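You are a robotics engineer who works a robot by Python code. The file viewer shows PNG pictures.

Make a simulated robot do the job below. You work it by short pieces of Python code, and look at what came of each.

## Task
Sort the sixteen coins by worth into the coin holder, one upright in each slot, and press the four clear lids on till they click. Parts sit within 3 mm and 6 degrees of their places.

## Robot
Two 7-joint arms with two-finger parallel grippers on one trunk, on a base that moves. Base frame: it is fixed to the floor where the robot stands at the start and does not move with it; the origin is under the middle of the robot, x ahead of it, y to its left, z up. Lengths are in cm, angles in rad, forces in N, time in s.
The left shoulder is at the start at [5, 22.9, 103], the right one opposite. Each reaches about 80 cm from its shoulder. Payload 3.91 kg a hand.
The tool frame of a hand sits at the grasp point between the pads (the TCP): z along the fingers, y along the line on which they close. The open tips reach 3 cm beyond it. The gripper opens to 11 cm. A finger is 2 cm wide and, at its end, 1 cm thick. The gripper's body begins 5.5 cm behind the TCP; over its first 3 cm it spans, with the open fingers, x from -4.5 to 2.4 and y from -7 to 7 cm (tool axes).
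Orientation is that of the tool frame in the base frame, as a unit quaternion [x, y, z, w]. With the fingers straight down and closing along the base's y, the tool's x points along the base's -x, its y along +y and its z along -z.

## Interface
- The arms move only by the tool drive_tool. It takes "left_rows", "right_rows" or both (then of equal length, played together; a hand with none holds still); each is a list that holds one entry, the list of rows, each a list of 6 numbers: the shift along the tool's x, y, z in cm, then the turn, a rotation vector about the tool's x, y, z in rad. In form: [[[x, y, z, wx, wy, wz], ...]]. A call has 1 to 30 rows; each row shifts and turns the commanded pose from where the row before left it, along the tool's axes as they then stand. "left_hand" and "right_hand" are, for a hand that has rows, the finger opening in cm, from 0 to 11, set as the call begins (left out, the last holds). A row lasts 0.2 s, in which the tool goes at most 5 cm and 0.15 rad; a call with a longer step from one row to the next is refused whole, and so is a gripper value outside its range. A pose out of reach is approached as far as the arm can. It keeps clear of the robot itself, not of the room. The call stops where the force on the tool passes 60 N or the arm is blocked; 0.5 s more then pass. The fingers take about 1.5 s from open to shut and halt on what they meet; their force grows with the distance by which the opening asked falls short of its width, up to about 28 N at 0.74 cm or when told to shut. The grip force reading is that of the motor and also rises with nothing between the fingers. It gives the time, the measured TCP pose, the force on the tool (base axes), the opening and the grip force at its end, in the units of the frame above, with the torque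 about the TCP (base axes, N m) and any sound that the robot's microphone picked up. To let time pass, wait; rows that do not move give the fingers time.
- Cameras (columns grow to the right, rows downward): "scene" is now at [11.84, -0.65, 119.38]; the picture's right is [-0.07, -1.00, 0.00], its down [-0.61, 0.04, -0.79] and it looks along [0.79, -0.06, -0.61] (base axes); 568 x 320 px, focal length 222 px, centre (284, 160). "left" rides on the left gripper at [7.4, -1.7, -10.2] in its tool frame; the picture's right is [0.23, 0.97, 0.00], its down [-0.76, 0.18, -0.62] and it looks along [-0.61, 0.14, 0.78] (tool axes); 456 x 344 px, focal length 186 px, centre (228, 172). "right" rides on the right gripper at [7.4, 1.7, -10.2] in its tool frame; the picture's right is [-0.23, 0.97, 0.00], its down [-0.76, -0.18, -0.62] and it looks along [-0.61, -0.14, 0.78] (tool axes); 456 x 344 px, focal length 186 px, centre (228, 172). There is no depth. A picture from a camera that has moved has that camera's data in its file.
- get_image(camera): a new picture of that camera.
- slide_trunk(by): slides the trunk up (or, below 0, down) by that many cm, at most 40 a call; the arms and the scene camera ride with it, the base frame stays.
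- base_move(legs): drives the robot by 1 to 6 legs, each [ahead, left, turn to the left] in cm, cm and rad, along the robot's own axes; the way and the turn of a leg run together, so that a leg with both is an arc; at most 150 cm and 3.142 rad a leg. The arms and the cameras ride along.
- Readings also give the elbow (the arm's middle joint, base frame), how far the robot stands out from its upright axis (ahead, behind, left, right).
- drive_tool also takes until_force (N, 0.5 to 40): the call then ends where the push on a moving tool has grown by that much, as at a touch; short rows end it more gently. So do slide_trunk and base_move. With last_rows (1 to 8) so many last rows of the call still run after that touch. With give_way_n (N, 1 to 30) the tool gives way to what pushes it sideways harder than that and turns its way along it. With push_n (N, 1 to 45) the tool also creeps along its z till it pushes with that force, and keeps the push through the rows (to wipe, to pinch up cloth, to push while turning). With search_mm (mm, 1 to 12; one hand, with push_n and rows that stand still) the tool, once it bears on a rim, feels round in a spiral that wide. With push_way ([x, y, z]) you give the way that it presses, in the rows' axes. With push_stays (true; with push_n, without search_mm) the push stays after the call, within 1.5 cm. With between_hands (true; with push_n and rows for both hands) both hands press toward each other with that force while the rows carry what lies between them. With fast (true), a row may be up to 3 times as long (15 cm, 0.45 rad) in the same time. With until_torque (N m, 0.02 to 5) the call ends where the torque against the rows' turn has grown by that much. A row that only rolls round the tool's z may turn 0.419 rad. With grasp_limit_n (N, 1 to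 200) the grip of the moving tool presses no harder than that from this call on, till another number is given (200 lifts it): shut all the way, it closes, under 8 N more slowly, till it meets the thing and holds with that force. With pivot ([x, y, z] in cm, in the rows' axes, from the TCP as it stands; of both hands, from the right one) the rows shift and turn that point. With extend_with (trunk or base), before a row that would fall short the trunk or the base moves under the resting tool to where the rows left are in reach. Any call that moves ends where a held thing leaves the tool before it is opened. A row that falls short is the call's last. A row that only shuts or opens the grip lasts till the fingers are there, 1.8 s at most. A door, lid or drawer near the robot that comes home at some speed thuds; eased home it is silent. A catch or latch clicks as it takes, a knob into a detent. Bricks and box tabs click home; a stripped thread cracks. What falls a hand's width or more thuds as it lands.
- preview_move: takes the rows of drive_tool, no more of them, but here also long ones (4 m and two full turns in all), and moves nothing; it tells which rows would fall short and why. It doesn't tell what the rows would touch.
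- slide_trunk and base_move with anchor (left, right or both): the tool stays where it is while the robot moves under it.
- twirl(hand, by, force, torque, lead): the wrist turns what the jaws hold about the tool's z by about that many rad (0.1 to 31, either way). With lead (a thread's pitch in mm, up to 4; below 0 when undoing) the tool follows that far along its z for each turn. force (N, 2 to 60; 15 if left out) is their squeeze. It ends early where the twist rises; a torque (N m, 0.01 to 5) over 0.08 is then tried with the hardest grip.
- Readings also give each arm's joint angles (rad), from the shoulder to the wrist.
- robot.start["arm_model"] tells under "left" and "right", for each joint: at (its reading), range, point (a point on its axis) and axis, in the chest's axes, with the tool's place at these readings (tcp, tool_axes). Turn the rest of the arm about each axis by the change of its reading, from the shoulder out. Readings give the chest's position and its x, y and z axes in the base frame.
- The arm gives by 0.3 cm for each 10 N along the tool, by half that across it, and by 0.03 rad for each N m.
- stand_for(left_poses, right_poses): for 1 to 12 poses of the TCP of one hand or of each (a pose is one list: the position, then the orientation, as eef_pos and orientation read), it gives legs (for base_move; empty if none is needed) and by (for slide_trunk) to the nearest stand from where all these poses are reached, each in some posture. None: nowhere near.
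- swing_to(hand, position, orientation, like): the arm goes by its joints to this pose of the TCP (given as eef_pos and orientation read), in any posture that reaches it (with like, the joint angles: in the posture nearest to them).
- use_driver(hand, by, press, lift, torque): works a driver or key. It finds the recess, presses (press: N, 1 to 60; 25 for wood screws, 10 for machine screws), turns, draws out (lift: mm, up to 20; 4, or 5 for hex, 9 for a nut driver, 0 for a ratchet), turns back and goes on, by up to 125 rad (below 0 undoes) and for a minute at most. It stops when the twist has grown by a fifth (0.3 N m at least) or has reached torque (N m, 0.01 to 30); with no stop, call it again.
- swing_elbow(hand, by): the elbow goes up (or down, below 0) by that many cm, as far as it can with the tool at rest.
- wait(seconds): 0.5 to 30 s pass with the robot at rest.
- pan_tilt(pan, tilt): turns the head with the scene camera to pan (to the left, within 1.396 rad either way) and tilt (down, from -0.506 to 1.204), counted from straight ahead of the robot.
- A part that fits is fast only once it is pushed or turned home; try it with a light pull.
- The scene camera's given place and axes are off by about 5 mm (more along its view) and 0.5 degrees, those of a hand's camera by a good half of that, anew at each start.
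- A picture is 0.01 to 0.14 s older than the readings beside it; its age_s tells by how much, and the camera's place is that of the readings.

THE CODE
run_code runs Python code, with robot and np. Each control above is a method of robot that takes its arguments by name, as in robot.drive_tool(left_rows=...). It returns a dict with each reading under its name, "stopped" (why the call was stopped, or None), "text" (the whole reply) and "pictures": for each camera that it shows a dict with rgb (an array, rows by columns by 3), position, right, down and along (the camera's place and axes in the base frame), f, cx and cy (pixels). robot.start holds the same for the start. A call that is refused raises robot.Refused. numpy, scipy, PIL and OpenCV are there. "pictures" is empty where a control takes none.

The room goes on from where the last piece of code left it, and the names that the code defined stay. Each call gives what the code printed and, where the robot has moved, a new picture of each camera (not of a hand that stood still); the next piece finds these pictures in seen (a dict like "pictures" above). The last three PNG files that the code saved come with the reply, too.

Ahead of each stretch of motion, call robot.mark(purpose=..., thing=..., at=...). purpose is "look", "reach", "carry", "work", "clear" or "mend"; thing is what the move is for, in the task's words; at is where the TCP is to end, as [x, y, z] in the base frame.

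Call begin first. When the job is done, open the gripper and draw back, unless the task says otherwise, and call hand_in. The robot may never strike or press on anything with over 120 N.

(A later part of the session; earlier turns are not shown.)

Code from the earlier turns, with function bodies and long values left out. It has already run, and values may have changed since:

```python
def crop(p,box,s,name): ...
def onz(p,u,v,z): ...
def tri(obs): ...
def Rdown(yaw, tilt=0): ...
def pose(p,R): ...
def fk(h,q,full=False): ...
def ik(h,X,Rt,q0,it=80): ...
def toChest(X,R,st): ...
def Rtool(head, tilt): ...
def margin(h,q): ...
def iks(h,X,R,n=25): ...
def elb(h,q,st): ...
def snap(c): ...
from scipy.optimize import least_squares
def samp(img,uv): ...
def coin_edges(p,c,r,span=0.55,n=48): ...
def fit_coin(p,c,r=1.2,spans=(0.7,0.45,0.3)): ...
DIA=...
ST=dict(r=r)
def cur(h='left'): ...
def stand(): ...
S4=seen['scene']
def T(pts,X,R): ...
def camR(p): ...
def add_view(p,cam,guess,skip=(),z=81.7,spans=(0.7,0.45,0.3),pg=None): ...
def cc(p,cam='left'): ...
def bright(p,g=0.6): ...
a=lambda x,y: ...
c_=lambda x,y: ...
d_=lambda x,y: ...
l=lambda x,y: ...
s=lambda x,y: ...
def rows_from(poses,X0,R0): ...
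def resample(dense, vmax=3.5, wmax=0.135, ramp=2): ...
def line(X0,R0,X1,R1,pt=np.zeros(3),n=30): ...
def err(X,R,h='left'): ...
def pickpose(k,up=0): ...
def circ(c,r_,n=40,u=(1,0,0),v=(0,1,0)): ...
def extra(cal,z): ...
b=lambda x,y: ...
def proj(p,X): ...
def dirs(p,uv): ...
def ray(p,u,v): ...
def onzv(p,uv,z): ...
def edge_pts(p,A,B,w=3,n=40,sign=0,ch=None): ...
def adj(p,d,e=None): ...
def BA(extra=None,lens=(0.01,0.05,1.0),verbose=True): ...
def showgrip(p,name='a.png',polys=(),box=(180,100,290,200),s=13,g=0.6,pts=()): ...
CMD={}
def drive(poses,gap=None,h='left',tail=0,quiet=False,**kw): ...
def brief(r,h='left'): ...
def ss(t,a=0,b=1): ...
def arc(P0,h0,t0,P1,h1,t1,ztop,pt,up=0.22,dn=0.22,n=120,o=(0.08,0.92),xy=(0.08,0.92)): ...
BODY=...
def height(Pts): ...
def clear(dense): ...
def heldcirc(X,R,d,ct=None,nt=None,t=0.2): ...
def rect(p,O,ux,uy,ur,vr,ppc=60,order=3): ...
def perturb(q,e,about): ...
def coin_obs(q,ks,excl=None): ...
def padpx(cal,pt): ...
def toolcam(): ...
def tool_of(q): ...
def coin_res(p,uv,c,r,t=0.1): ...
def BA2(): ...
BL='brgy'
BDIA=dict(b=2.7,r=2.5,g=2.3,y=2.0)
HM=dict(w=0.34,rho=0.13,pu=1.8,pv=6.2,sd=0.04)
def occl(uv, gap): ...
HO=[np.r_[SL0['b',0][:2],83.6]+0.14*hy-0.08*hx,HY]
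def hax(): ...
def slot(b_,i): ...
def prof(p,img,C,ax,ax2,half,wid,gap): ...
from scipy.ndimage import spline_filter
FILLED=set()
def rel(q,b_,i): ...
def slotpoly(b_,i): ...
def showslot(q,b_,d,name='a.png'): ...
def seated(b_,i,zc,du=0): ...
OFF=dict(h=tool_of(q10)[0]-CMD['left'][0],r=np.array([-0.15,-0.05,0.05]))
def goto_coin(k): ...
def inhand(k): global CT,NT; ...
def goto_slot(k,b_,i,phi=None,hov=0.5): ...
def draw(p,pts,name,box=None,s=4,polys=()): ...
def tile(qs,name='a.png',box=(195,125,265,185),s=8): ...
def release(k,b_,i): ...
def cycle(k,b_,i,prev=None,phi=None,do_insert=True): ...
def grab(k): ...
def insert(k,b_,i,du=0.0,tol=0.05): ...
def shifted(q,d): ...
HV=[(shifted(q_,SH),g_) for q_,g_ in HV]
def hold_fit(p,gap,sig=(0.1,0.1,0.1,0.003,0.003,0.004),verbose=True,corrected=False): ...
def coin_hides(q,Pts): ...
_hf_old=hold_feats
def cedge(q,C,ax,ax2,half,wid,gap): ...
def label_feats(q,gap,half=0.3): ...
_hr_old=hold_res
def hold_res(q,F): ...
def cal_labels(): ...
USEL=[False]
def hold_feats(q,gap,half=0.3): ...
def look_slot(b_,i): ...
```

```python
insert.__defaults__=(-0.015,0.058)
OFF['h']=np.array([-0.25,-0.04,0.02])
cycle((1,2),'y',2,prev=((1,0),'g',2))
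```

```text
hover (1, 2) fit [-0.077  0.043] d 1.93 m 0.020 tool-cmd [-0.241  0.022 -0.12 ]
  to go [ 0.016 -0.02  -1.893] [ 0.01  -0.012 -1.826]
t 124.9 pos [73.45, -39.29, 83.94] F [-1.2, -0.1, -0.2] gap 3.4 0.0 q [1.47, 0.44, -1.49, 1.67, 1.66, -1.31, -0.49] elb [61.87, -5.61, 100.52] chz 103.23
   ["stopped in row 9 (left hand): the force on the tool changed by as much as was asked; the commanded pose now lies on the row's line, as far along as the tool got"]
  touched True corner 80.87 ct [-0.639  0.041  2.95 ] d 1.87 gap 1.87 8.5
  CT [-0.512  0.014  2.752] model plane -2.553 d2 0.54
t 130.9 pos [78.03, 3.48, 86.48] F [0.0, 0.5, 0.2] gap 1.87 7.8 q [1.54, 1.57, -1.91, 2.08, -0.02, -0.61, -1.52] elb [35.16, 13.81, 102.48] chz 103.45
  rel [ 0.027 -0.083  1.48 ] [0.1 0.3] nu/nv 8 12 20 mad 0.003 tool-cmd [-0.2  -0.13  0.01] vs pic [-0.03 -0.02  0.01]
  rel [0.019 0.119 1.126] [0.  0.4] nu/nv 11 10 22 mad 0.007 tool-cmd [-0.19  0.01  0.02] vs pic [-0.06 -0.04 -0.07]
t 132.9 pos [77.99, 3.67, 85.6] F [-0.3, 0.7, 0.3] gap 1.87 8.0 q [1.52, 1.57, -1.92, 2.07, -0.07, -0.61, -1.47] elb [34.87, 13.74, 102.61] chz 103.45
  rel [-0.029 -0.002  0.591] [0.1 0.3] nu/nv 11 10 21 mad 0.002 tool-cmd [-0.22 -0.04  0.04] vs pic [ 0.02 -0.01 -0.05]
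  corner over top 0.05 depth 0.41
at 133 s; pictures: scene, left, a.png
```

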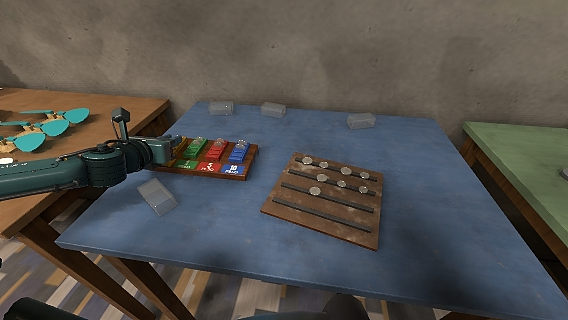

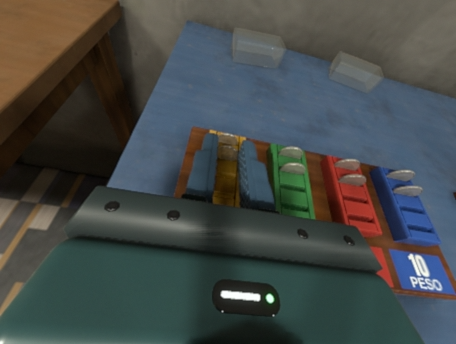

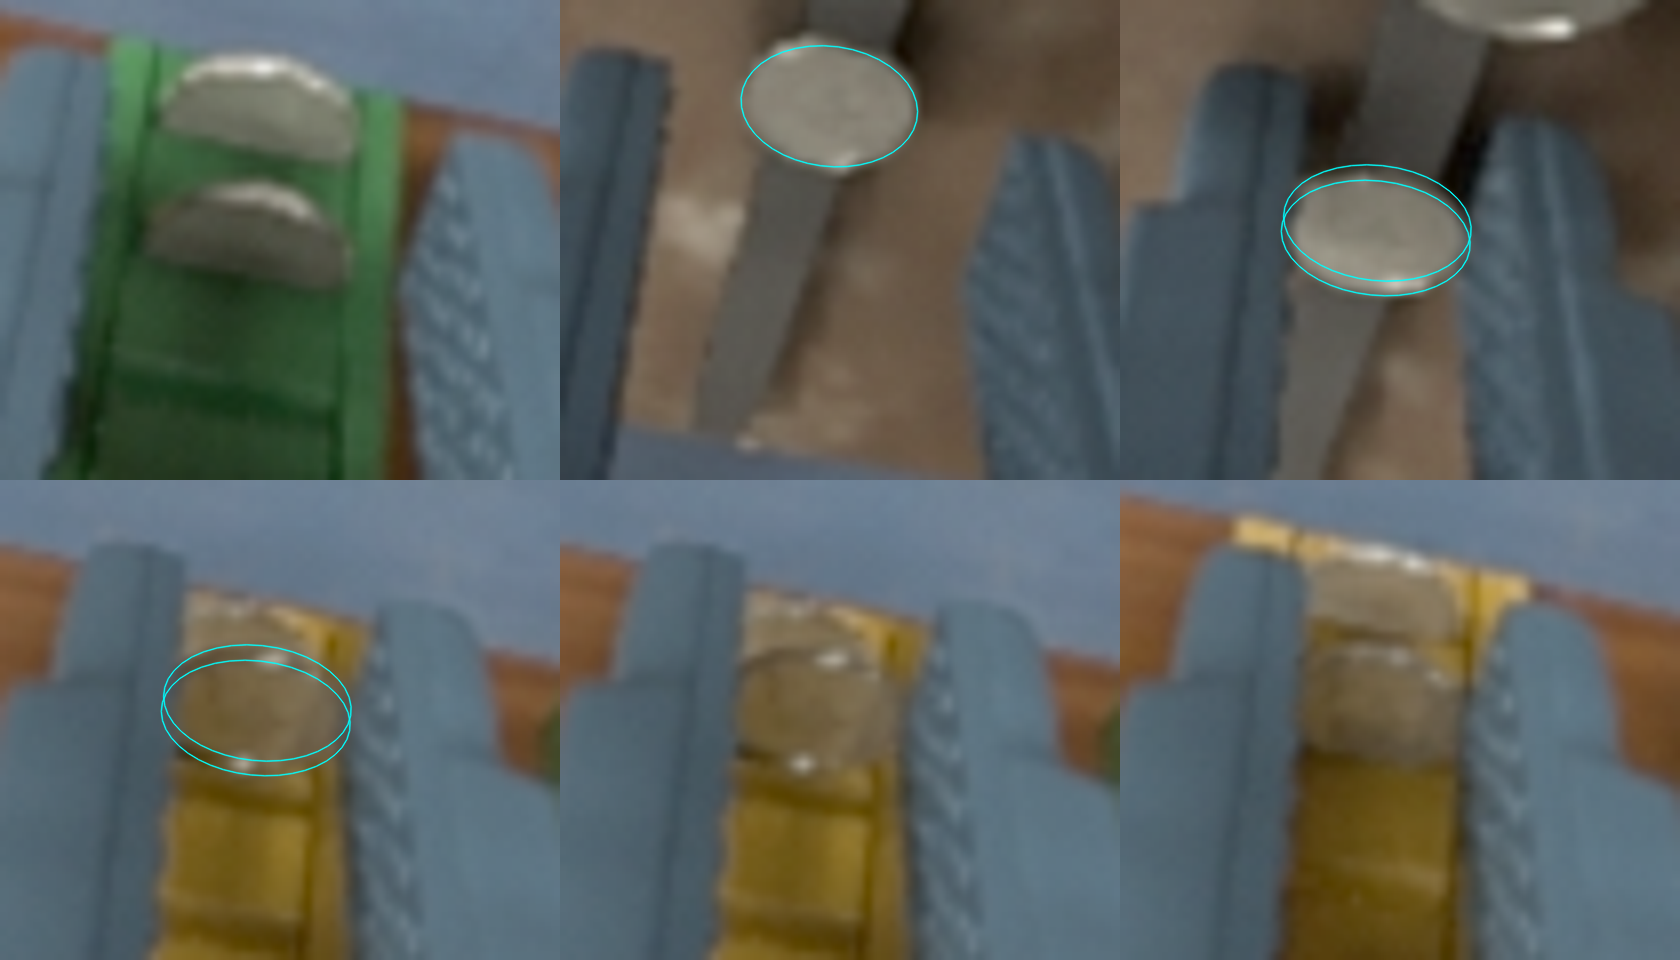

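```python
cycle((3,0),'b',1,prev=((1,2),'y',2))
```

```text
hover (3, 0) fit [0.14  0.015] d 2.60 m 0.022 tool-cmd [-0.065  0.062 -0.071]
  to go [-0.014 -0.039 -1.966] [ 0.002 -0.055 -1.945]
t 140.0 pos [84.56, -31.14, 83.98] F [0.9, 1.1, 0.4] gap 3.38 0.0 q [1.48, 0.44, -1.46, 1.2, 1.75, -1.4, -0.96] elb [61.87, -5.86, 100.89] chz 103.36
   ["stopped in row 8 (left hand): the force on the tool changed by as much as was asked; the commanded pose now lies on the row's line, as far along as the tool got"]
  touched True corner 80.79 ct [-0.613  0.022  2.854] d 2.60 gap 2.62 7.2
  CT [-0.541  0.007  2.743] model plane -2.47 d2 0.52
t 145.3 pos [78.44, -15.09, 86.79] F [0.1, 0.5, 0.3] gap 2.62 7.6 q [1.7, 1.03, -2.11, 2.28, 0.04, -1.28, -1.28] elb [50.53, 8.4, 104.76] chz 103.34
  rel [ 0.066 -0.005  1.818] [0.3 0.3] nu/nv 11 18 29 mad 0.006 tool-cmd [-0.15 -0.03  0.01] vs pic [-0.    0.05  0.05]
  rel [-0.051  0.086  1.58 ] [0.3 0.3] nu/nv 10 17 27 mad 0.007 tool-cmd [-0.21  0.05  0.12] vs pic [-0.08  0.11  0.03]
t 148.2 pos [78.37, -15.19, 85.62] F [-0.1, 0.3, 1.4] gap 2.62 7.2 q [1.66, 1.02, -2.11, 2.26, 0.0, -1.29, -1.26] elb [50.79, 8.57, 104.11] chz 103.34
   ["stopped in row 8 (left hand): the force on the tool changed by as much as was asked; the commanded pose now lies on the row's line, as far along as the tool got"]
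  rel [-0.047 -0.069  0.585] [0.3 0.3] nu/nv 8 16 24 mad 0.003 tool-cmd [-0.21 -0.05  0.15] vs pic [-0.04  0.07  0.04]
  corner over top 0.07 depth 0.76
at 148 s; pictures: scene, left, a.png
```

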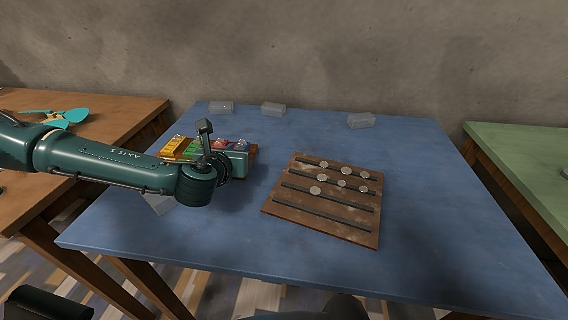

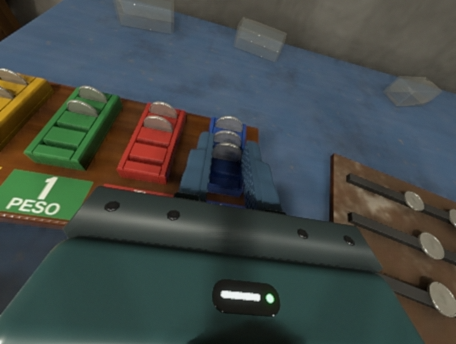

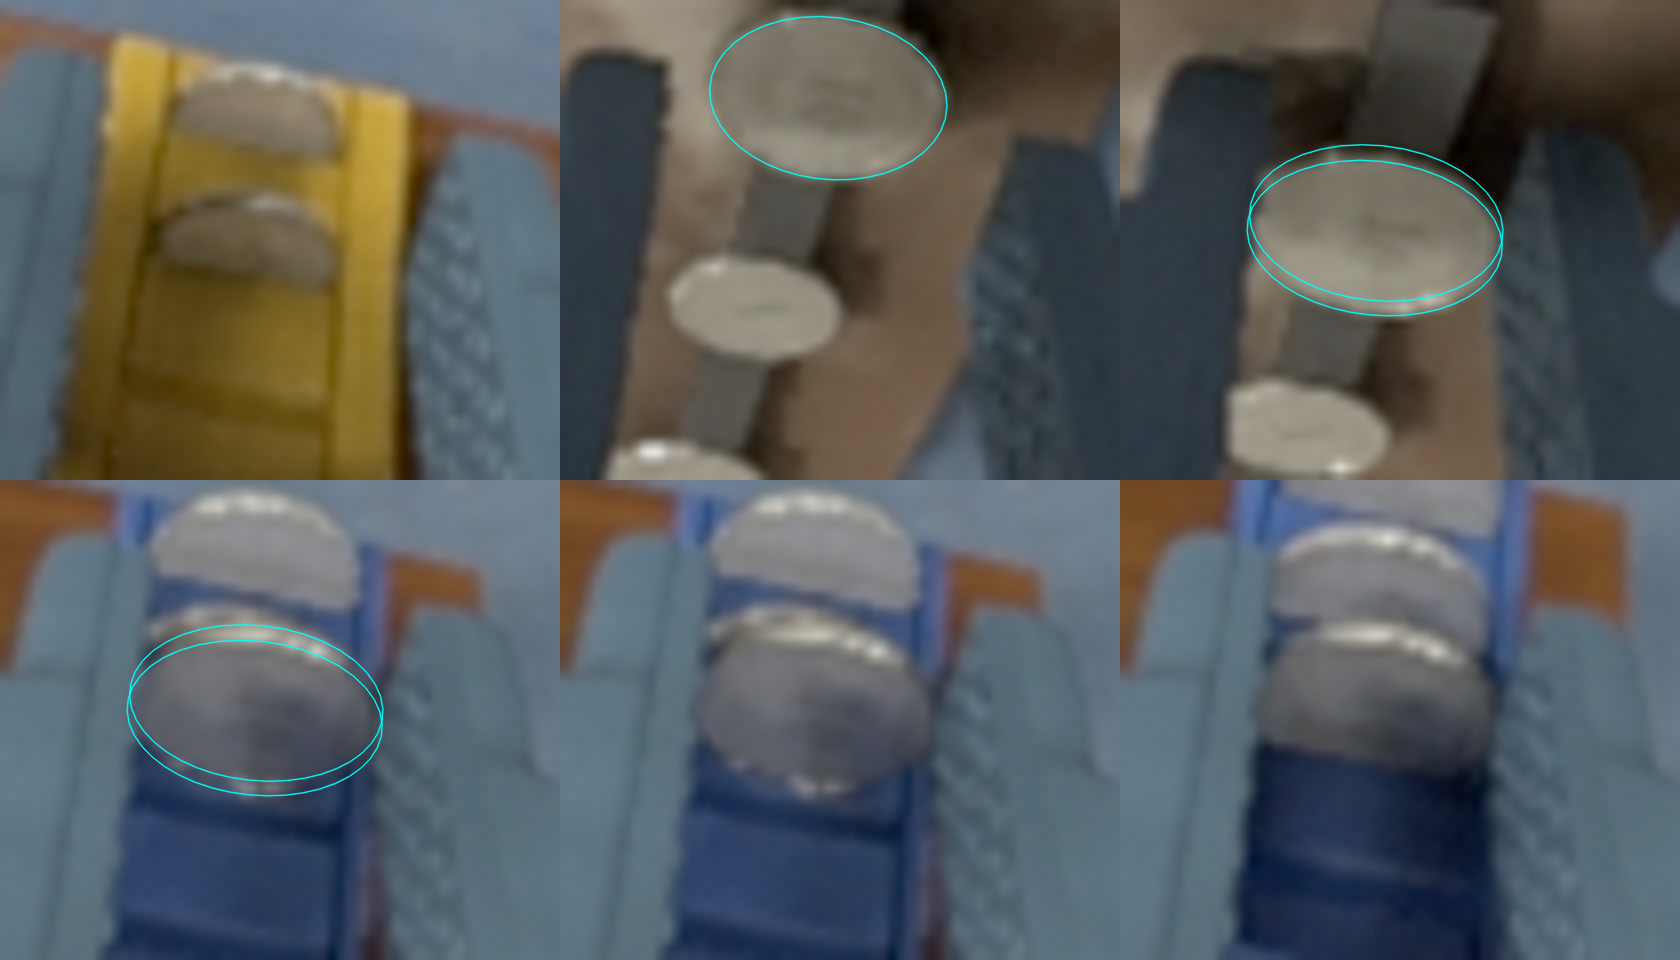

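```python
def insert(k,b_,i,du=-0.015,tol=0.058):
    ux,uy=hax();rad=DIA[k]/2
    for it in range(4):
        q,d,a,F,rs=ST['sl'];Xc,Rc=CMD['left'];hb=d[2]-rad;d=d.copy();d[0]-=np.sin(np.radians(a[1]))*rad*0.8
        assert abs(d[0])<0.35 and abs(d[1])<0.45,d
        if hb<0.3 and abs(d[0]-du)<tol+(0.015 if it>1 else 0) and abs(d[1])<0.15: break
        dl=-ux*(d[0]-du)*0.8-uy*d[1]*0.8;dz=max(0,hb-0.08) if it==0 else np.clip(hb-0.08,0,0.06)
        r=drive([(Xc+dl*0.7+[0,0,-dz*0.5],Rc),(Xc+dl+[0,0,-dz],Rc)],tail=1,quiet=True)
        look_slot(b_,i)
    else: raise RuntimeError('not aligned')
    X,R=tool_of(q);OFF['h']=0.6*OFF['h']+0.4*(X-Xc)
    H=T([-1,0,3],X,R)[2]-HO[0][2]-(0.06 if rad<1.1 else 0.11);dl=-ux*(d[0]-du)*0.5-uy*d[1]*0.5
    n=int(np.ceil(H/0.17));zs=np.linspace(0,H,n+1)[1:]
    r=drive([(Xc+dl+[0,0,-z],Rc) for j,z in enumerate(zs)],until_force=2.5,tail=1)
    q=look_slot(b_,i);print('  corner over top',(T([-1,0,3],*tool_of(q))[2]-HO[0][2]).round(2),'depth',(rad-ST['sl'][1][2]).round(2))
    return q
cycle((1,1),'r',1,prev=((3,0),'b',1))
```

```text
hover (1, 1) fit [ 0.092 -0.129] d 2.50 m 0.016 tool-cmd [ 0.085 -0.096  0.178]
  to go [-0.123  0.025 -2.132] [-0.136 -0.012 -2.218]
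t 155.2 pos [74.44, -34.95, 84.02] F [-0.4, 0.4, 1.5] gap 3.41 0.2 q [1.44, 0.55, -1.44, 1.69, 1.66, -1.35, -0.58] elb [60.65, -2.38, 99.9] chz 103.18
   ["stopped in row 8 (left hand): the force on the tool changed by as much as was asked; the commanded pose now lies on the row's line, as far along as the tool got"]
  touched True corner 80.73 ct [-0.504  0.005  2.74 ] d 2.36 gap 2.36 7.6
  CT [-0.485  0.001  2.711] model plane -2.403 d2 0.58
t 160.7 pos [77.64, -9.21, 86.65] F [1.0, 0.0, -0.7] gap 2.36 7.5 q [1.62, 1.28, -2.02, 2.28, -0.01, -1.09, -1.4] elb [43.76, 12.05, 102.99] chz 103.22
  rel [-0.011 -0.157  1.708] [0.3 0.5] nu/nv 10 19 29 mad 0.007 tool-cmd [-0.2  -0.17  0.04] vs pic [ 0.1  -0.01  0.11]
  rel [-0.014  0.067  1.358] [0.3 0.5] nu/nv 10 18 29 mad 0.005 tool-cmd [-0.22 -0.08  0.07] vs pic [-0.14 -0.    0.03]
t 162.5 pos [77.6, -8.93, 85.61] F [0.2, 0.8, -0.3] gap 2.36 7.2 q [1.59, 1.27, -2.02, 2.27, -0.05, -1.08, -1.38] elb [43.69, 12.09, 102.41] chz 103.21
  rel [-0.029  0.026  0.633] [0.4 0.5] nu/nv 10 16 27 mad 0.004 tool-cmd [-0.24 -0.09  0.  ] vs pic [-0.12  0.    0.02]
  corner over top 0.05 depth 0.62
at 163 s; pictures: scene, left, a.png
```

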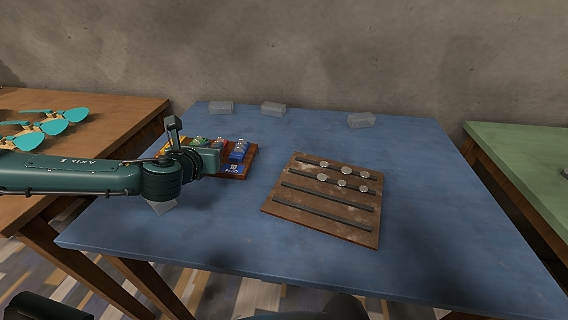

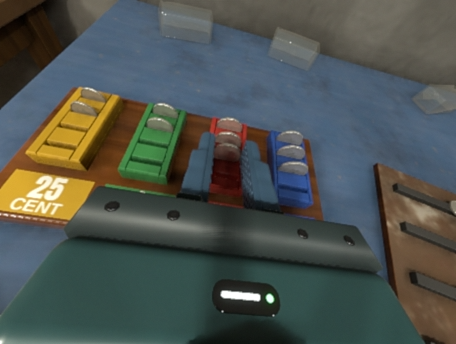

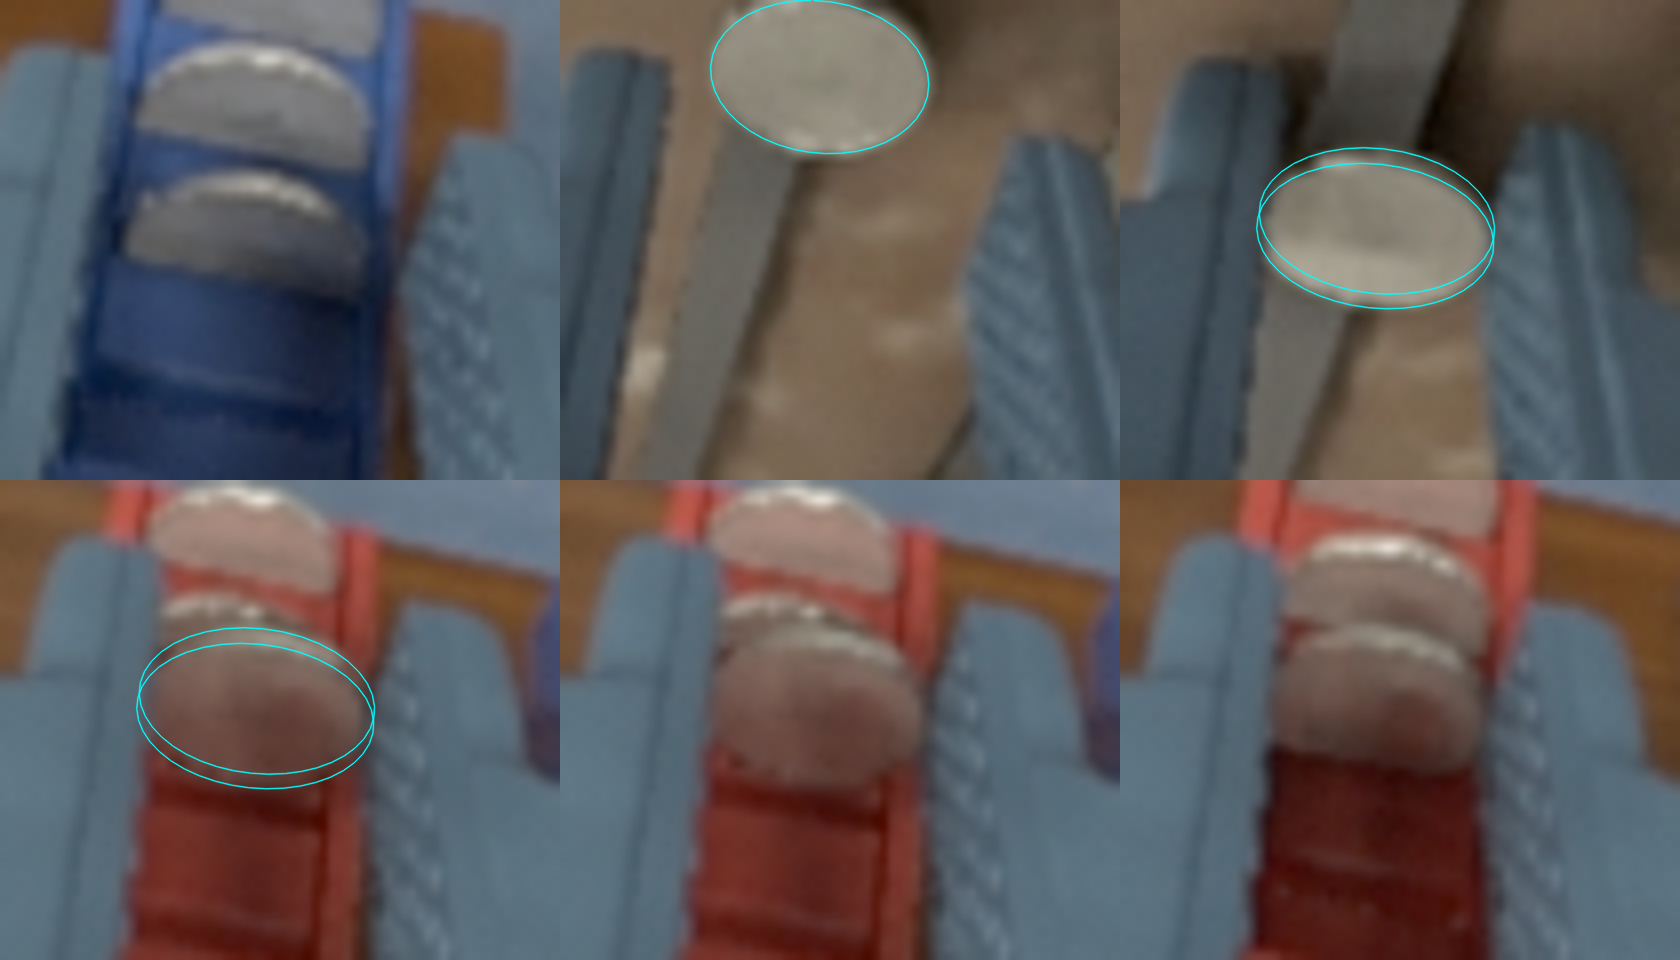

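```python
cal_labels()
cycle((3,1),'g',1,prev=((1,1),'r',1))
```

```text
[-1.401 -1.815  2.738] 72 0.017171571902585114
[('vb', 0.0)]
[('ub', 0.02), ('ub', 0.02), ('ub', 0.01), ('ub', 0.01), ('vb', -0.02), ('vb', -0.02), ('vb', -0.02)]
[('ub', 0.01), ('ub', 0.01), ('ub', 0.02), ('ub', 0.02), ('vb', -0.02), ('vb', -0.02), ('vb', -0.0), ('vb', -0.0)]
[('ub', 0.01), ('ub', 0.02), ('ub', 0.02), ('ub', 0.02), ('vb', 0.0), ('vb', 0.01), ('vb', 0.03), ('vb', 0.0), ('vr', 0.02)]
[('ug', 0.0), ('ug', -0.0), ('vg', -0.04), ('vg', -0.04), ('vy', -0.0)]
[('ug', 0.0), ('ug', 0.0), ('vg', -0.03), ('vg', -0.04), ('vy', 0.0)]
[('ug', -0.0), ('ug', -0.0), ('ug', -0.0)]
[('uy', -0.02), ('uy', -0.03), ('vy', -0.04)]
[('uy', -0.02), ('uy', -0.02), ('vy', -0.04)]
[('uy', -0.02), ('uy', -0.03), ('uy', -0.03)]
hover (3, 1) fit [0.02  0.134] d 2.19 m 0.018 tool-cmd [-0.112  0.079 -0.203]
  to go [ 0.072 -0.016 -1.848] [ 0.093  0.035 -1.754]
t 169.4 pos [84.02, -35.58, 83.92] F [-0.6, 0.1, 0.8] gap 3.42 0.2 q [1.44, 0.33, -1.38, 1.17, 1.67, -1.44, -0.88] elb [62.97, -8.92, 99.78] chz 103.16
   ["stopped in row 8 (left hand): the force on the tool changed by as much as was asked; the commanded pose now lies on the row's line, as far along as the tool got"]
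  touched True corner 80.87 ct [-0.705  0.061  2.969] d 2.21 gap 2.2 7.6
  CT [-0.565  0.031  2.75 ] model plane -2.548 d2 0.49
t 174.8 pos [77.0, -2.95, 86.8] F [0.5, 0.1, 0.0] gap 2.2 7.2 q [1.54, 1.49, -1.9, 2.24, 0.0, -0.86, -1.51] elb [37.57, 13.59, 102.27] chz 102.98
  rel [-0.106 -0.092  1.808] [0.3 0.4] nu/nv 8 16 24 mad 0.007 tool-cmd [-0.3  -0.16  0.24] vs pic [ 0.02 -0.02 -0.03]
  rel [ 0.029 -0.023  1.194] [0.3 0.4] nu/nv 7 15 23 mad 0.006 tool-cmd [-0.24 -0.16  0.2 ] vs pic [-0.01 -0.09  0.02]
t 176.6 pos [77.08, -2.62, 85.56] F [0.2, -0.1, -0.3] gap 2.2 7.3 q [1.51, 1.48, -1.92, 2.22, -0.05, -0.85, -1.46] elb [37.65, 13.42, 102.25] chz 102.98
  rel [-0.011  0.096  0.548] [0.3 0.5] nu/nv 8 15 24 mad 0.009 tool-cmd [-0.27 -0.05  0.15] vs pic [-0.06  0.07  0.05]
  corner over top 0.05 depth 0.6
at 177 s; pictures: scene, left, a.png
```

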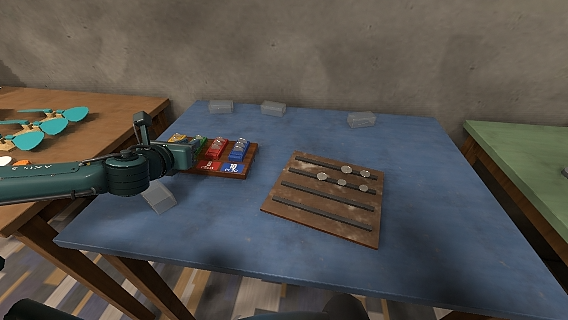

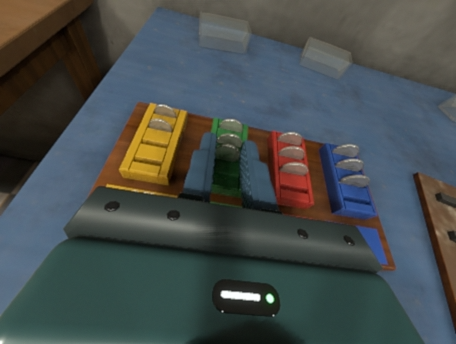

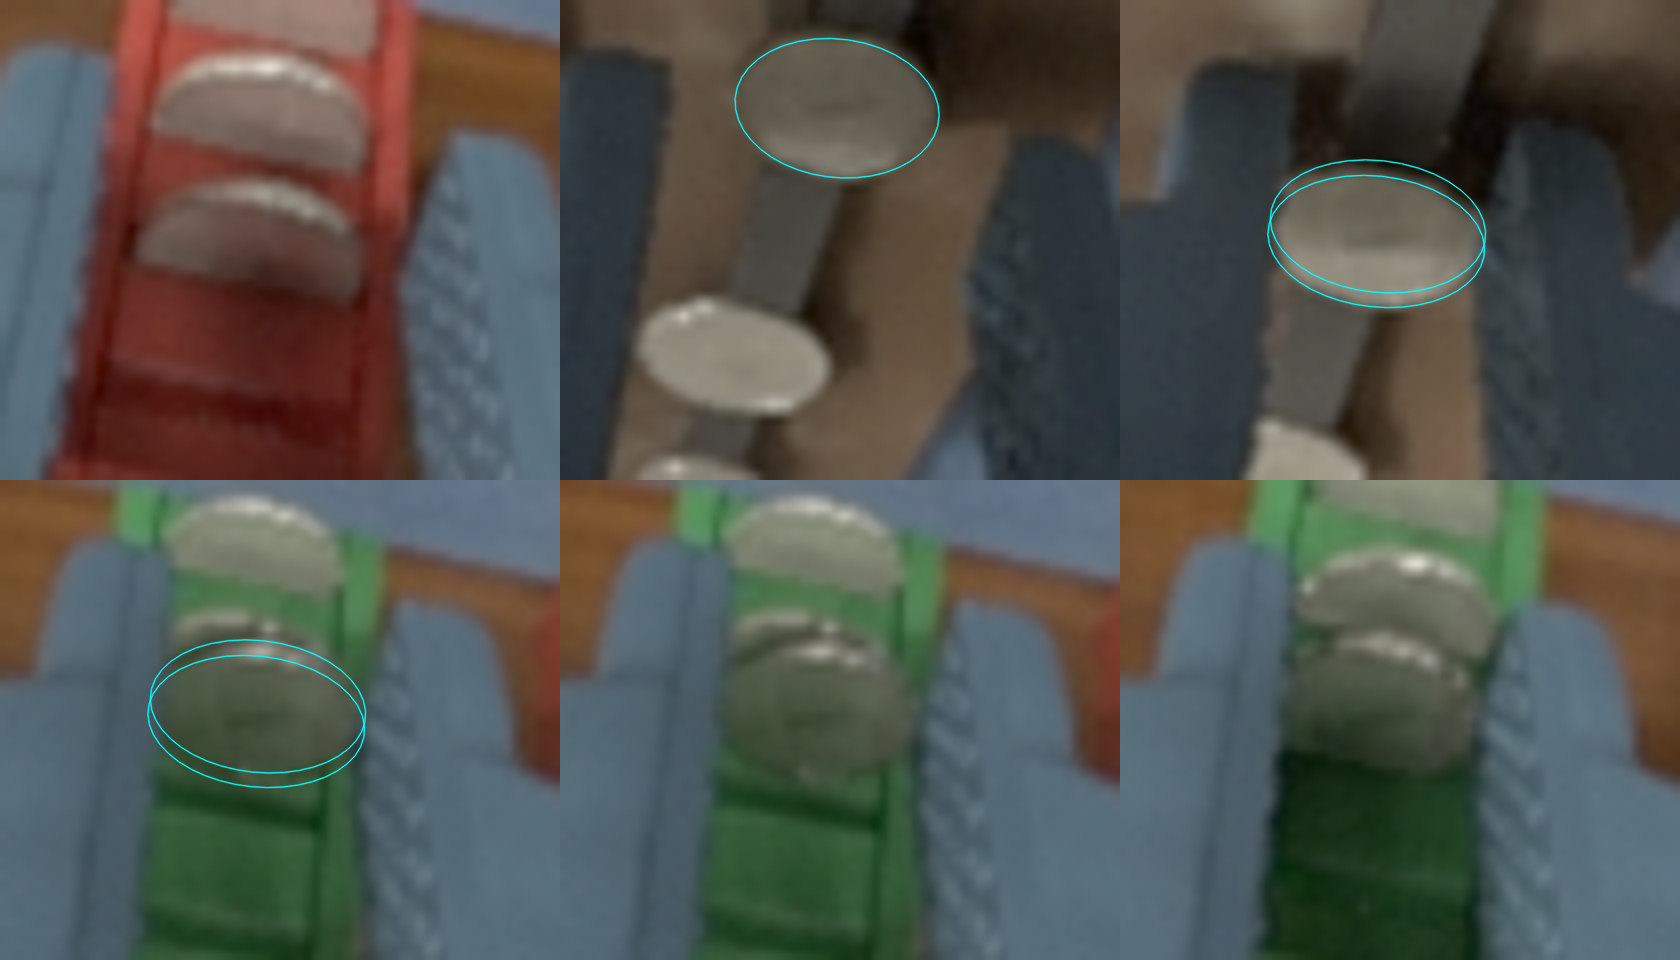

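```python
insert.__defaults__=(-0.04,0.058)
cycle((2,2),'y',1,prev=((3,1),'g',1))
```

```text
hover (2, 2) fit [0.021 0.049] d 1.94 m 0.017 tool-cmd [-0.07  -0.061  0.081]
  to go [ 0.014  0.064 -2.081] [ 0.02   0.126 -2.133]
t 183.8 pos [78.4, -40.49, 83.88] F [1.6, 0.1, -0.3] gap 3.41 0.2 q [1.42, 0.32, -1.39, 1.41, 1.62, -1.4, -0.63] elb [62.8, -8.93, 98.71] chz 103.24
   ["stopped in row 9 (left hand): the force on the tool changed by as much as was asked; the commanded pose now lies on the row's line, as far along as the tool got"]
  touched True corner 80.91 ct [-0.671  0.01   2.995] d 1.91 gap 1.93 8.0
  CT [-0.517 -0.022  2.753] model plane -2.584 d2 0.54
t 189.6 pos [76.06, 3.15, 86.47] F [-0.5, -0.2, 0.3] gap 1.91 7.5 q [1.51, 1.64, -1.87, 2.15, -0.01, -0.63, -1.54] elb [33.1, 13.81, 102.37] chz 103.2
  rel [-0.143 -0.034  1.49 ] [0.4 0.5] nu/nv 5 14 20 mad 0.005 tool-cmd [-0.35 -0.15  0.13] vs pic [ 0.09 -0.02 -0.06]
  rel [ 0.072 -0.045  1.123] [0.3 0.6] nu/nv 6 12 19 mad 0.003 tool-cmd [-0.22 -0.17  0.18] vs pic [-0.05  0.05 -0.04]
  rel [-0.105  0.077  1.092] [0.4 0.6] nu/nv 6 13 20 mad 0.005 tool-cmd [-0.32 -0.1   0.19] vs pic [0.05 0.17 0.08]
  rel [-0.055  0.006  1.017] [0.4 0.6] nu/nv 6 10 16 mad 0.006 tool-cmd [-0.33 -0.11  0.13] vs pic [ 0.01 -0.08 -0.01]
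t 192.6 pos [76.24, 3.39, 85.83] F [-0.1, -0.4, 0.4] gap 1.91 7.9 q [1.49, 1.62, -1.88, 2.13, -0.06, -0.62, -1.5] elb [33.47, 13.89, 102.61] chz 103.2
  rel [0.001 0.067 0.681] [0.4 0.6] nu/nv 6 11 17 mad 0.005 tool-cmd [-0.29 -0.04  0.21] vs pic [-0.06 -0.05  0.  ]
  corner over top 0.14 depth 0.32
at 193 s; pictures: scene, left, a.png
```

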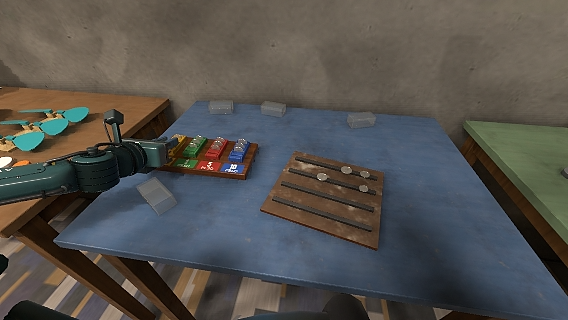

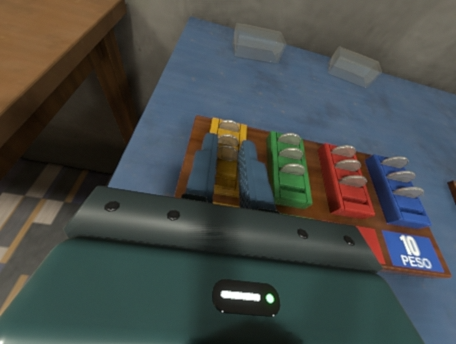

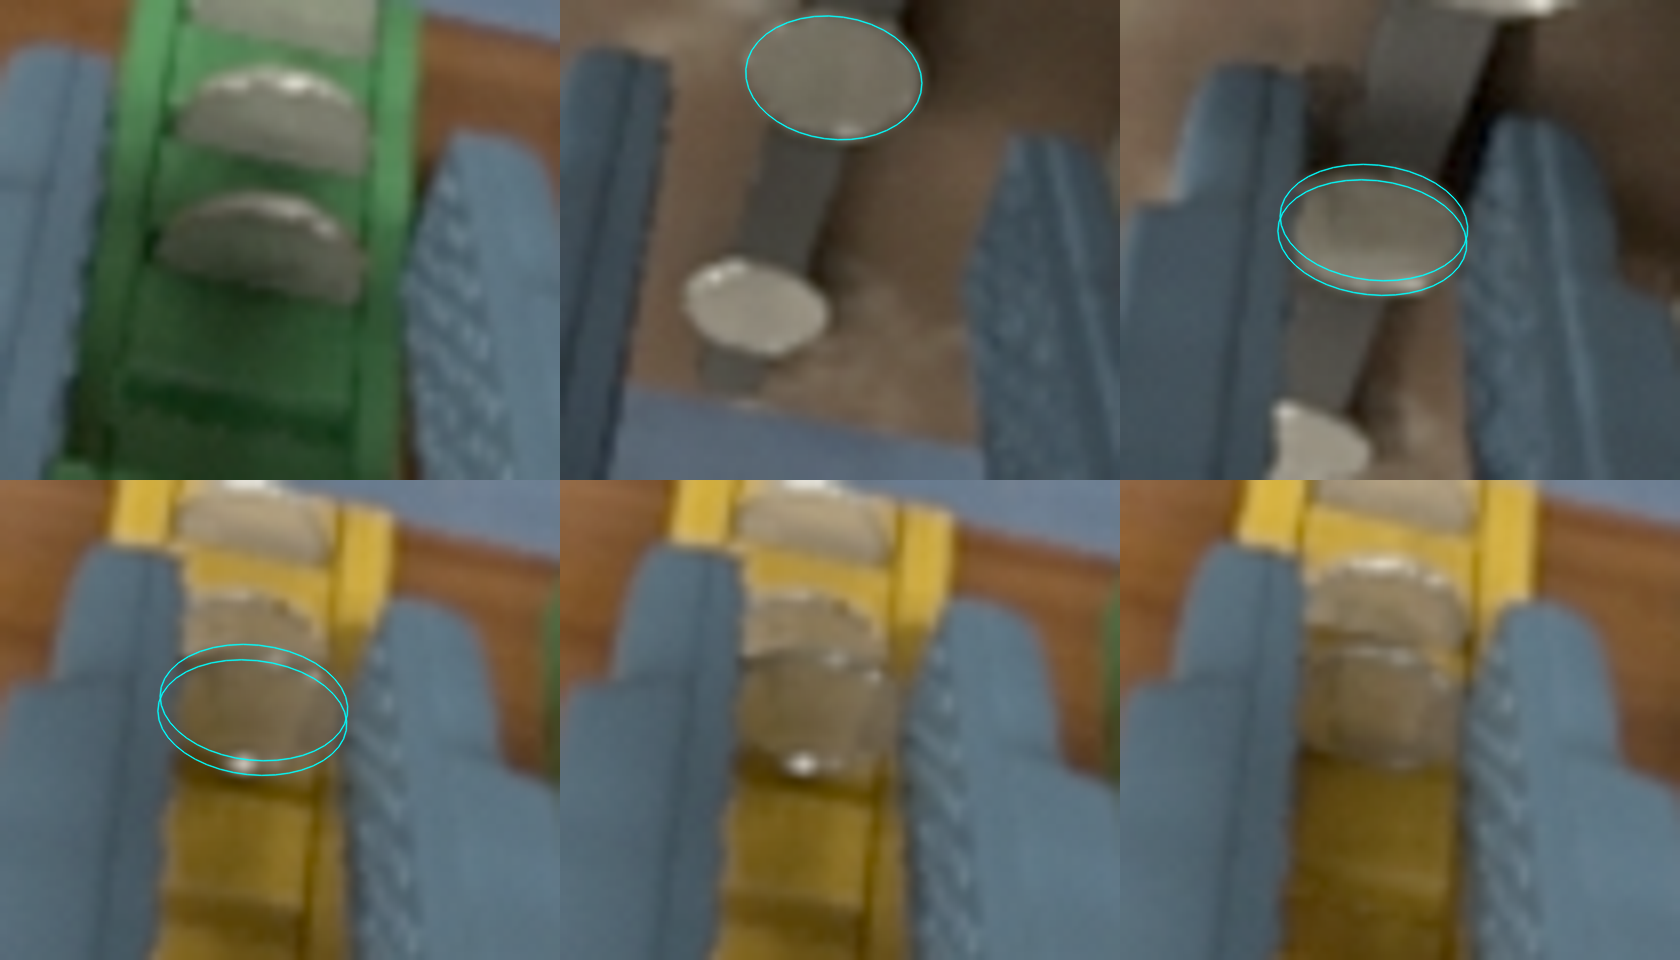

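```python
Xc,Rc=CMD['left'];ux,uy=hax()
r=drive([(Xc+[0,0,-0.1]-ux*0.02-uy*0.03,Rc)],until_force=2.5,tail=1);q=look_slot('y',1)
cal_labels()
Sx=cc(snap('scene'),'scene');X,R=tool_of(q)
def boxedges(c,yaw,dims,z0):
    a=np.array([np.cos(yaw),np.sin(yaw),0]);b=np.array([-np.sin(yaw),np.cos(yaw),0]);c=np.r_[c[:2],z0]
    lo=[c+a*sa*dims[0]/2+b*sb*dims[1]/2 for sa,sb in((1,1),(1,-1),(-1,-1),(-1,1))];hi=[p_+[0,0,dims[2]] for p_ in lo]
    return [lo,hi]+[[l_,h_] for l_,h_ in zip(lo,hi)]
mb=[T([[-4.5,y,-5.5],[-4.5,y,-10],[-2.4,y,-10],[-2.4,y,-5.5]],X,R) for y in(-2.8,2.8)]
draw(bright(Sx,0.7),[],'a.png',(90,100,210,225),10,polys=mb+boxedges(np.array([63.15,-3.35]),np.arctan2(0.898,0.44),(8.1,4.1,3.3),80.1))
draw(bright(S4,0.7),[],'b.png',(270,60,360,150),10)
```

```text
t 193.2 pos [76.21, 3.27, 85.68] F [-0.4, -1.0, 1.2] gap 1.91 8.1 q [1.49, 1.62, -1.88, 2.13, -0.06, -0.62, -1.49] elb [33.37, 13.55, 102.58] chz 103.21
  rel [-0.022  0.057  0.602] [0.4 0.5] nu/nv 6 12 18 mad 0.006 tool-cmd [-0.3  -0.02  0.23] vs pic [ 0.01  0.11 -0.04]
[-1.403 -1.807  2.742] 148 0.011254915350351391
[('uy', -0.03), ('uy', -0.03), ('vy', -0.04)]
[('uy', -0.03), ('uy', -0.03), ('vy', -0.04)]
[('uy', -0.03), ('uy', -0.03), ('uy', -0.03), ('vy', -0.05)]
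[('vb', -0.01)]
[('ub', 0.02), ('vb', -0.01), ('vb', -0.01), ('vb', -0.01)]
[('ub', 0.0), ('ub', 0.01), ('ub', 0.01), ('ub', -0.0), ('vb', 0.02), ('vb', -0.0), ('vb', 0.02), ('vb', 0.01), ('vb', -0.0)]
[('ub', -0.0), ('ub', -0.0), ('ub', 0.01), ('ub', 0.01), ('vb', -0.01), ('vb', -0.01), ('vb', -0.01), ('vb', 0.01), ('vb', -0.01), ('vb', 0.01), ('vr', 0.02)]
[('ub', 0.02), ('ub', 0.02), ('ub', 0.02), ('ub', 0.02), ('vb', -0.01), ('vb', -0.01), ('vb', -0.01), ('vb', 0.01), ('vb', 0.01), ('vb', -0.01), ('vr', 0.02)]
[('ub', 0.01), ('ub', 0.01), ('ub', 0.01), ('ub', 0.01), ('vb', -0.01), ('vb', -0.01), ('vb', -0.01), ('vb', -0.0), ('vb', -0.01), ('vb', -0.01), ('ur', -0.01), ('vr', 0.02)]
[('ub', 0.01), ('ub', 0.01), ('ub', 0.01), ('ub', 0.01), ('vb', 0.02), ('vb', 0.02), ('vb', 0.04), ('vb', 0.01), ('vb', 0.01), ('vb', 0.02), ('ur', -0.0), ('vr', 0.03), ('vr', 0.04)]
[('ub', -0.0), ('ub', 0.01), ('ub', 0.0), ('ub', 0.01), ('vb', -0.0), ('vb', -0.01), ('vb', 0.01), ('vb', 0.01), ('vb', -0.0), ('vb', -0.0), ('ur', -0.01), ('vr', 0.02), ('vr', 0.03), ('vr', 0.01)]
at 193 s; pictures: scene, a.png, b.png
```

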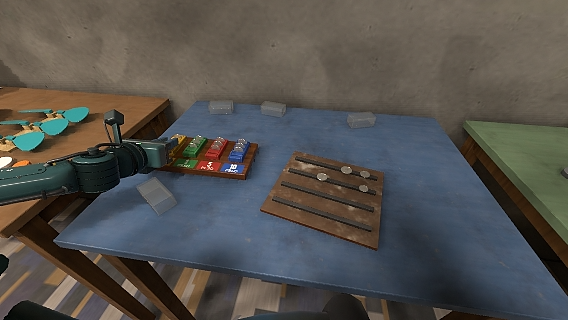

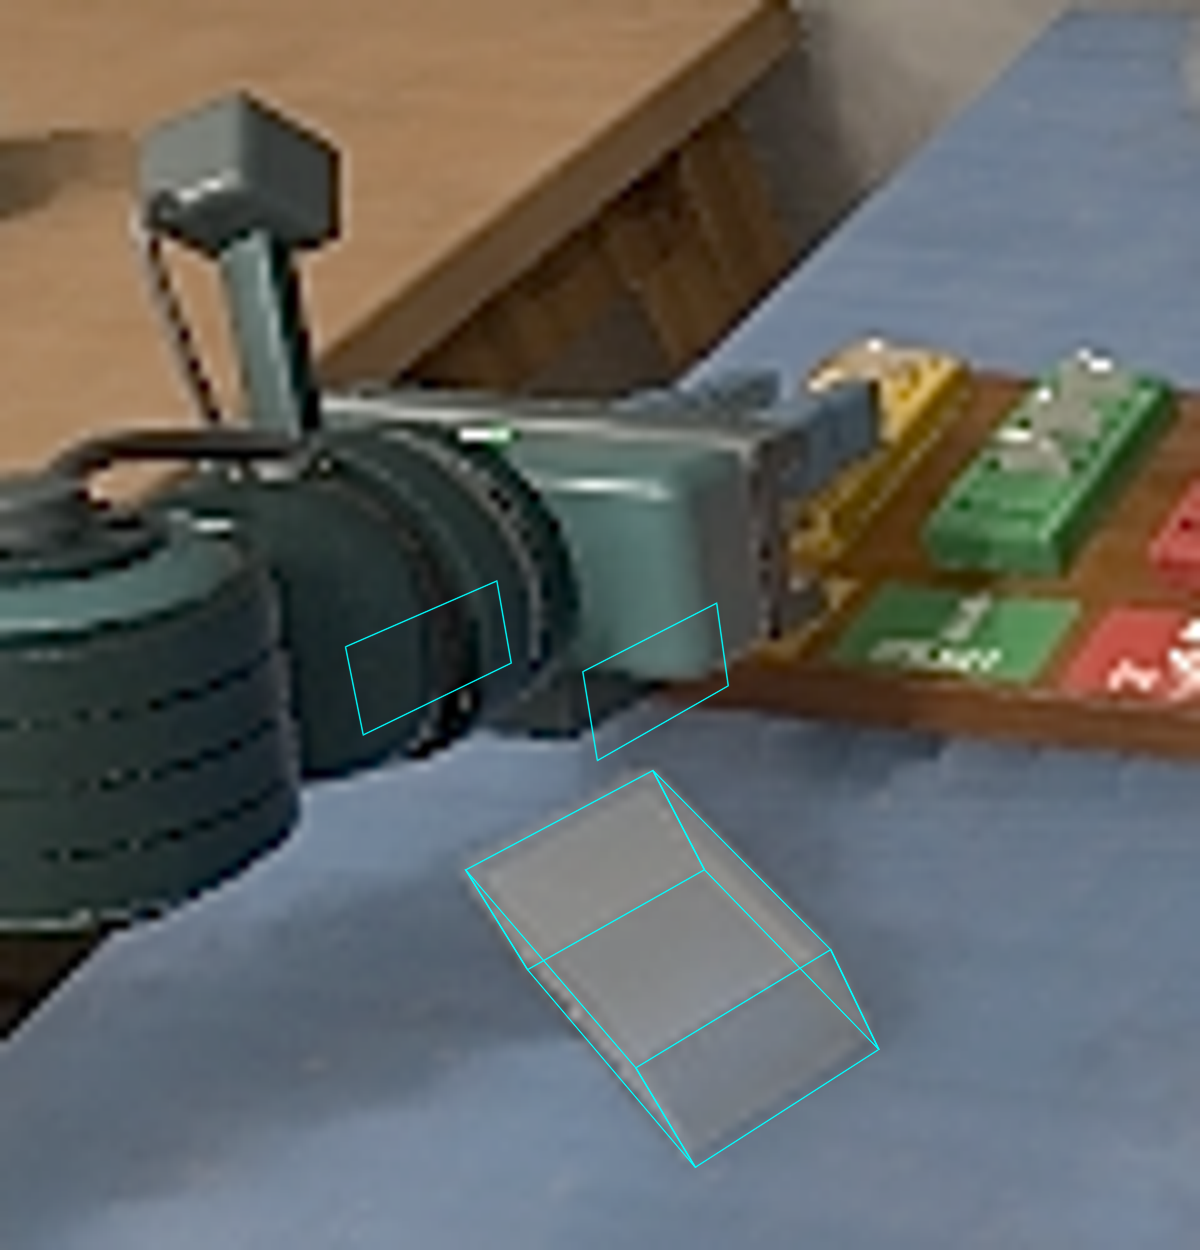

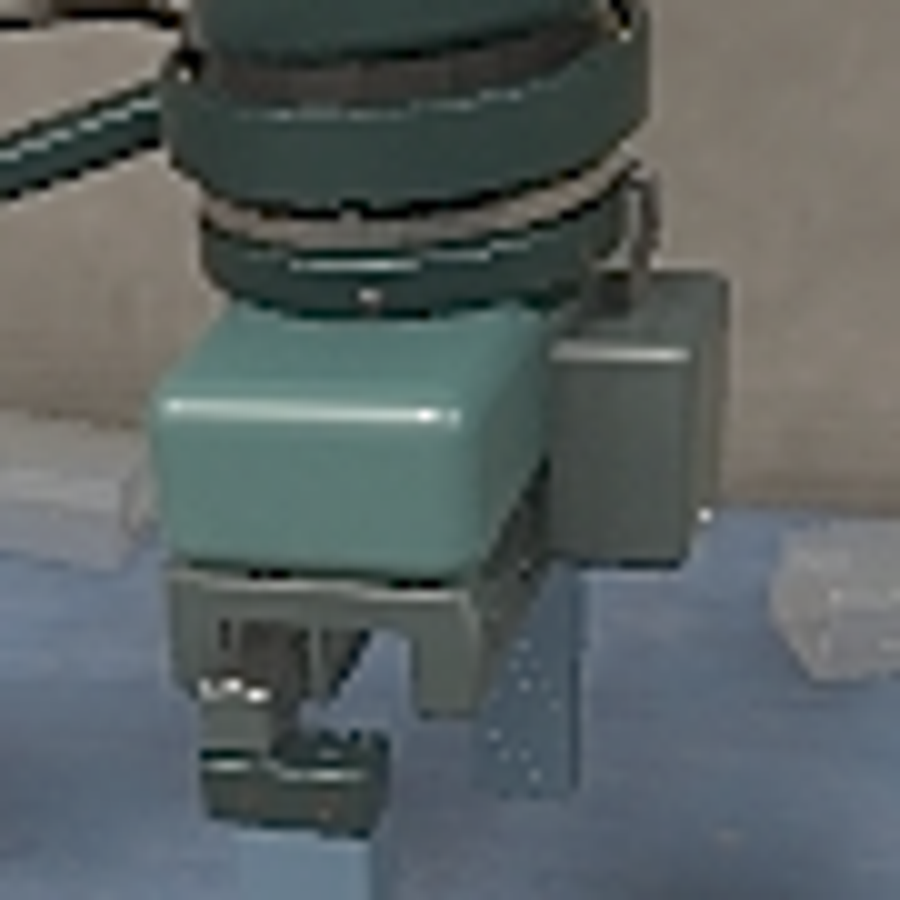

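```python
USEL[0]=True
LB=dict(b=0.01,r=-0.005,g=-0.008,y=-0.03)
def hold_res(q,F):
    ux,uy=hax();out=[]
    for f_ in F:
        kind,b_,i,a_,uv=f_
        if len(kind)==1: out.append(_hr_old(q,[f_])[0]);continue
        C=slot(b_,0);d=onzv(q,uv,C[2]+HM['zL'])-C
        out.append(d@ux-HM['uL']-LB[b_] if kind=='uL' else d@uy-a_*HM['wL'])
    return np.array(out)
BODY[(BODY[:,0]==-4.5)&(np.abs(BODY[:,1])==2.8),1]*=2.2/2.8
cycle((3,2),'b',0,prev=((2,2),'y',1))
```

```text
hover (3, 2) fit [ 0.016 -0.029] d 2.64 m 0.020 tool-cmd [ 0.1    0.039 -0.065]
  to go [-0.119 -0.043 -1.96 ] [-0.14  -0.081 -1.936]
t 200.8 pos [83.0, -41.31, 83.96] F [-0.4, -0.6, 0.6] gap 3.41 0.1 q [1.41, 0.19, -1.34, 1.12, 1.6, -1.44, -0.8] elb [63.49, -12.98, 98.9] chz 103.5
   ["stopped in row 9 (left hand): the force on the tool changed by as much as was asked; the commanded pose now lies on the row's line, as far along as the tool got"]
  touched True corner 80.91 ct [-0.685  0.034  2.999] d 2.62 gap 2.59 7.6
  CT [-0.513 -0.002  2.729] model plane -2.585 d2 0.55
t 205.9 pos [76.76, -15.47, 86.77] F [0.0, 0.4, 0.2] gap 2.59 7.6 q [1.63, 1.06, -2.05, 2.33, 0.02, -1.33, -1.31] elb [49.62, 8.94, 103.31] chz 103.53
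  rel [ 0.166 -0.101  1.822] [0.2 0.8] nu/nv 16 21 39 mad 0.007 tool-cmd [-0.07 -0.19  0.13] vs pic [-0.04  0.01  0.17]
  rel [0.007 0.021 1.452] [0.2 0.8] nu/nv 13 20 35 mad 0.005 tool-cmd [-0.08 -0.15  0.15] vs pic [-0.04 -0.05  0.05]
t 208.0 pos [76.63, -15.22, 85.48] F [0.5, -0.1, 0.0] gap 2.59 7.9 q [1.6, 1.06, -2.06, 2.33, -0.02, -1.33, -1.29] elb [49.79, 8.99, 103.0] chz 103.53
  rel [-0.112  0.087  0.64 ] [0.2 0.8] nu/nv 13 22 37 mad 0.005 tool-cmd [-0.19 -0.09  0.13] vs pic [-0.06  0.04  0.08]
  corner over top 0.09 depth 0.71
at 208 s; pictures: scene, left, a.png
```

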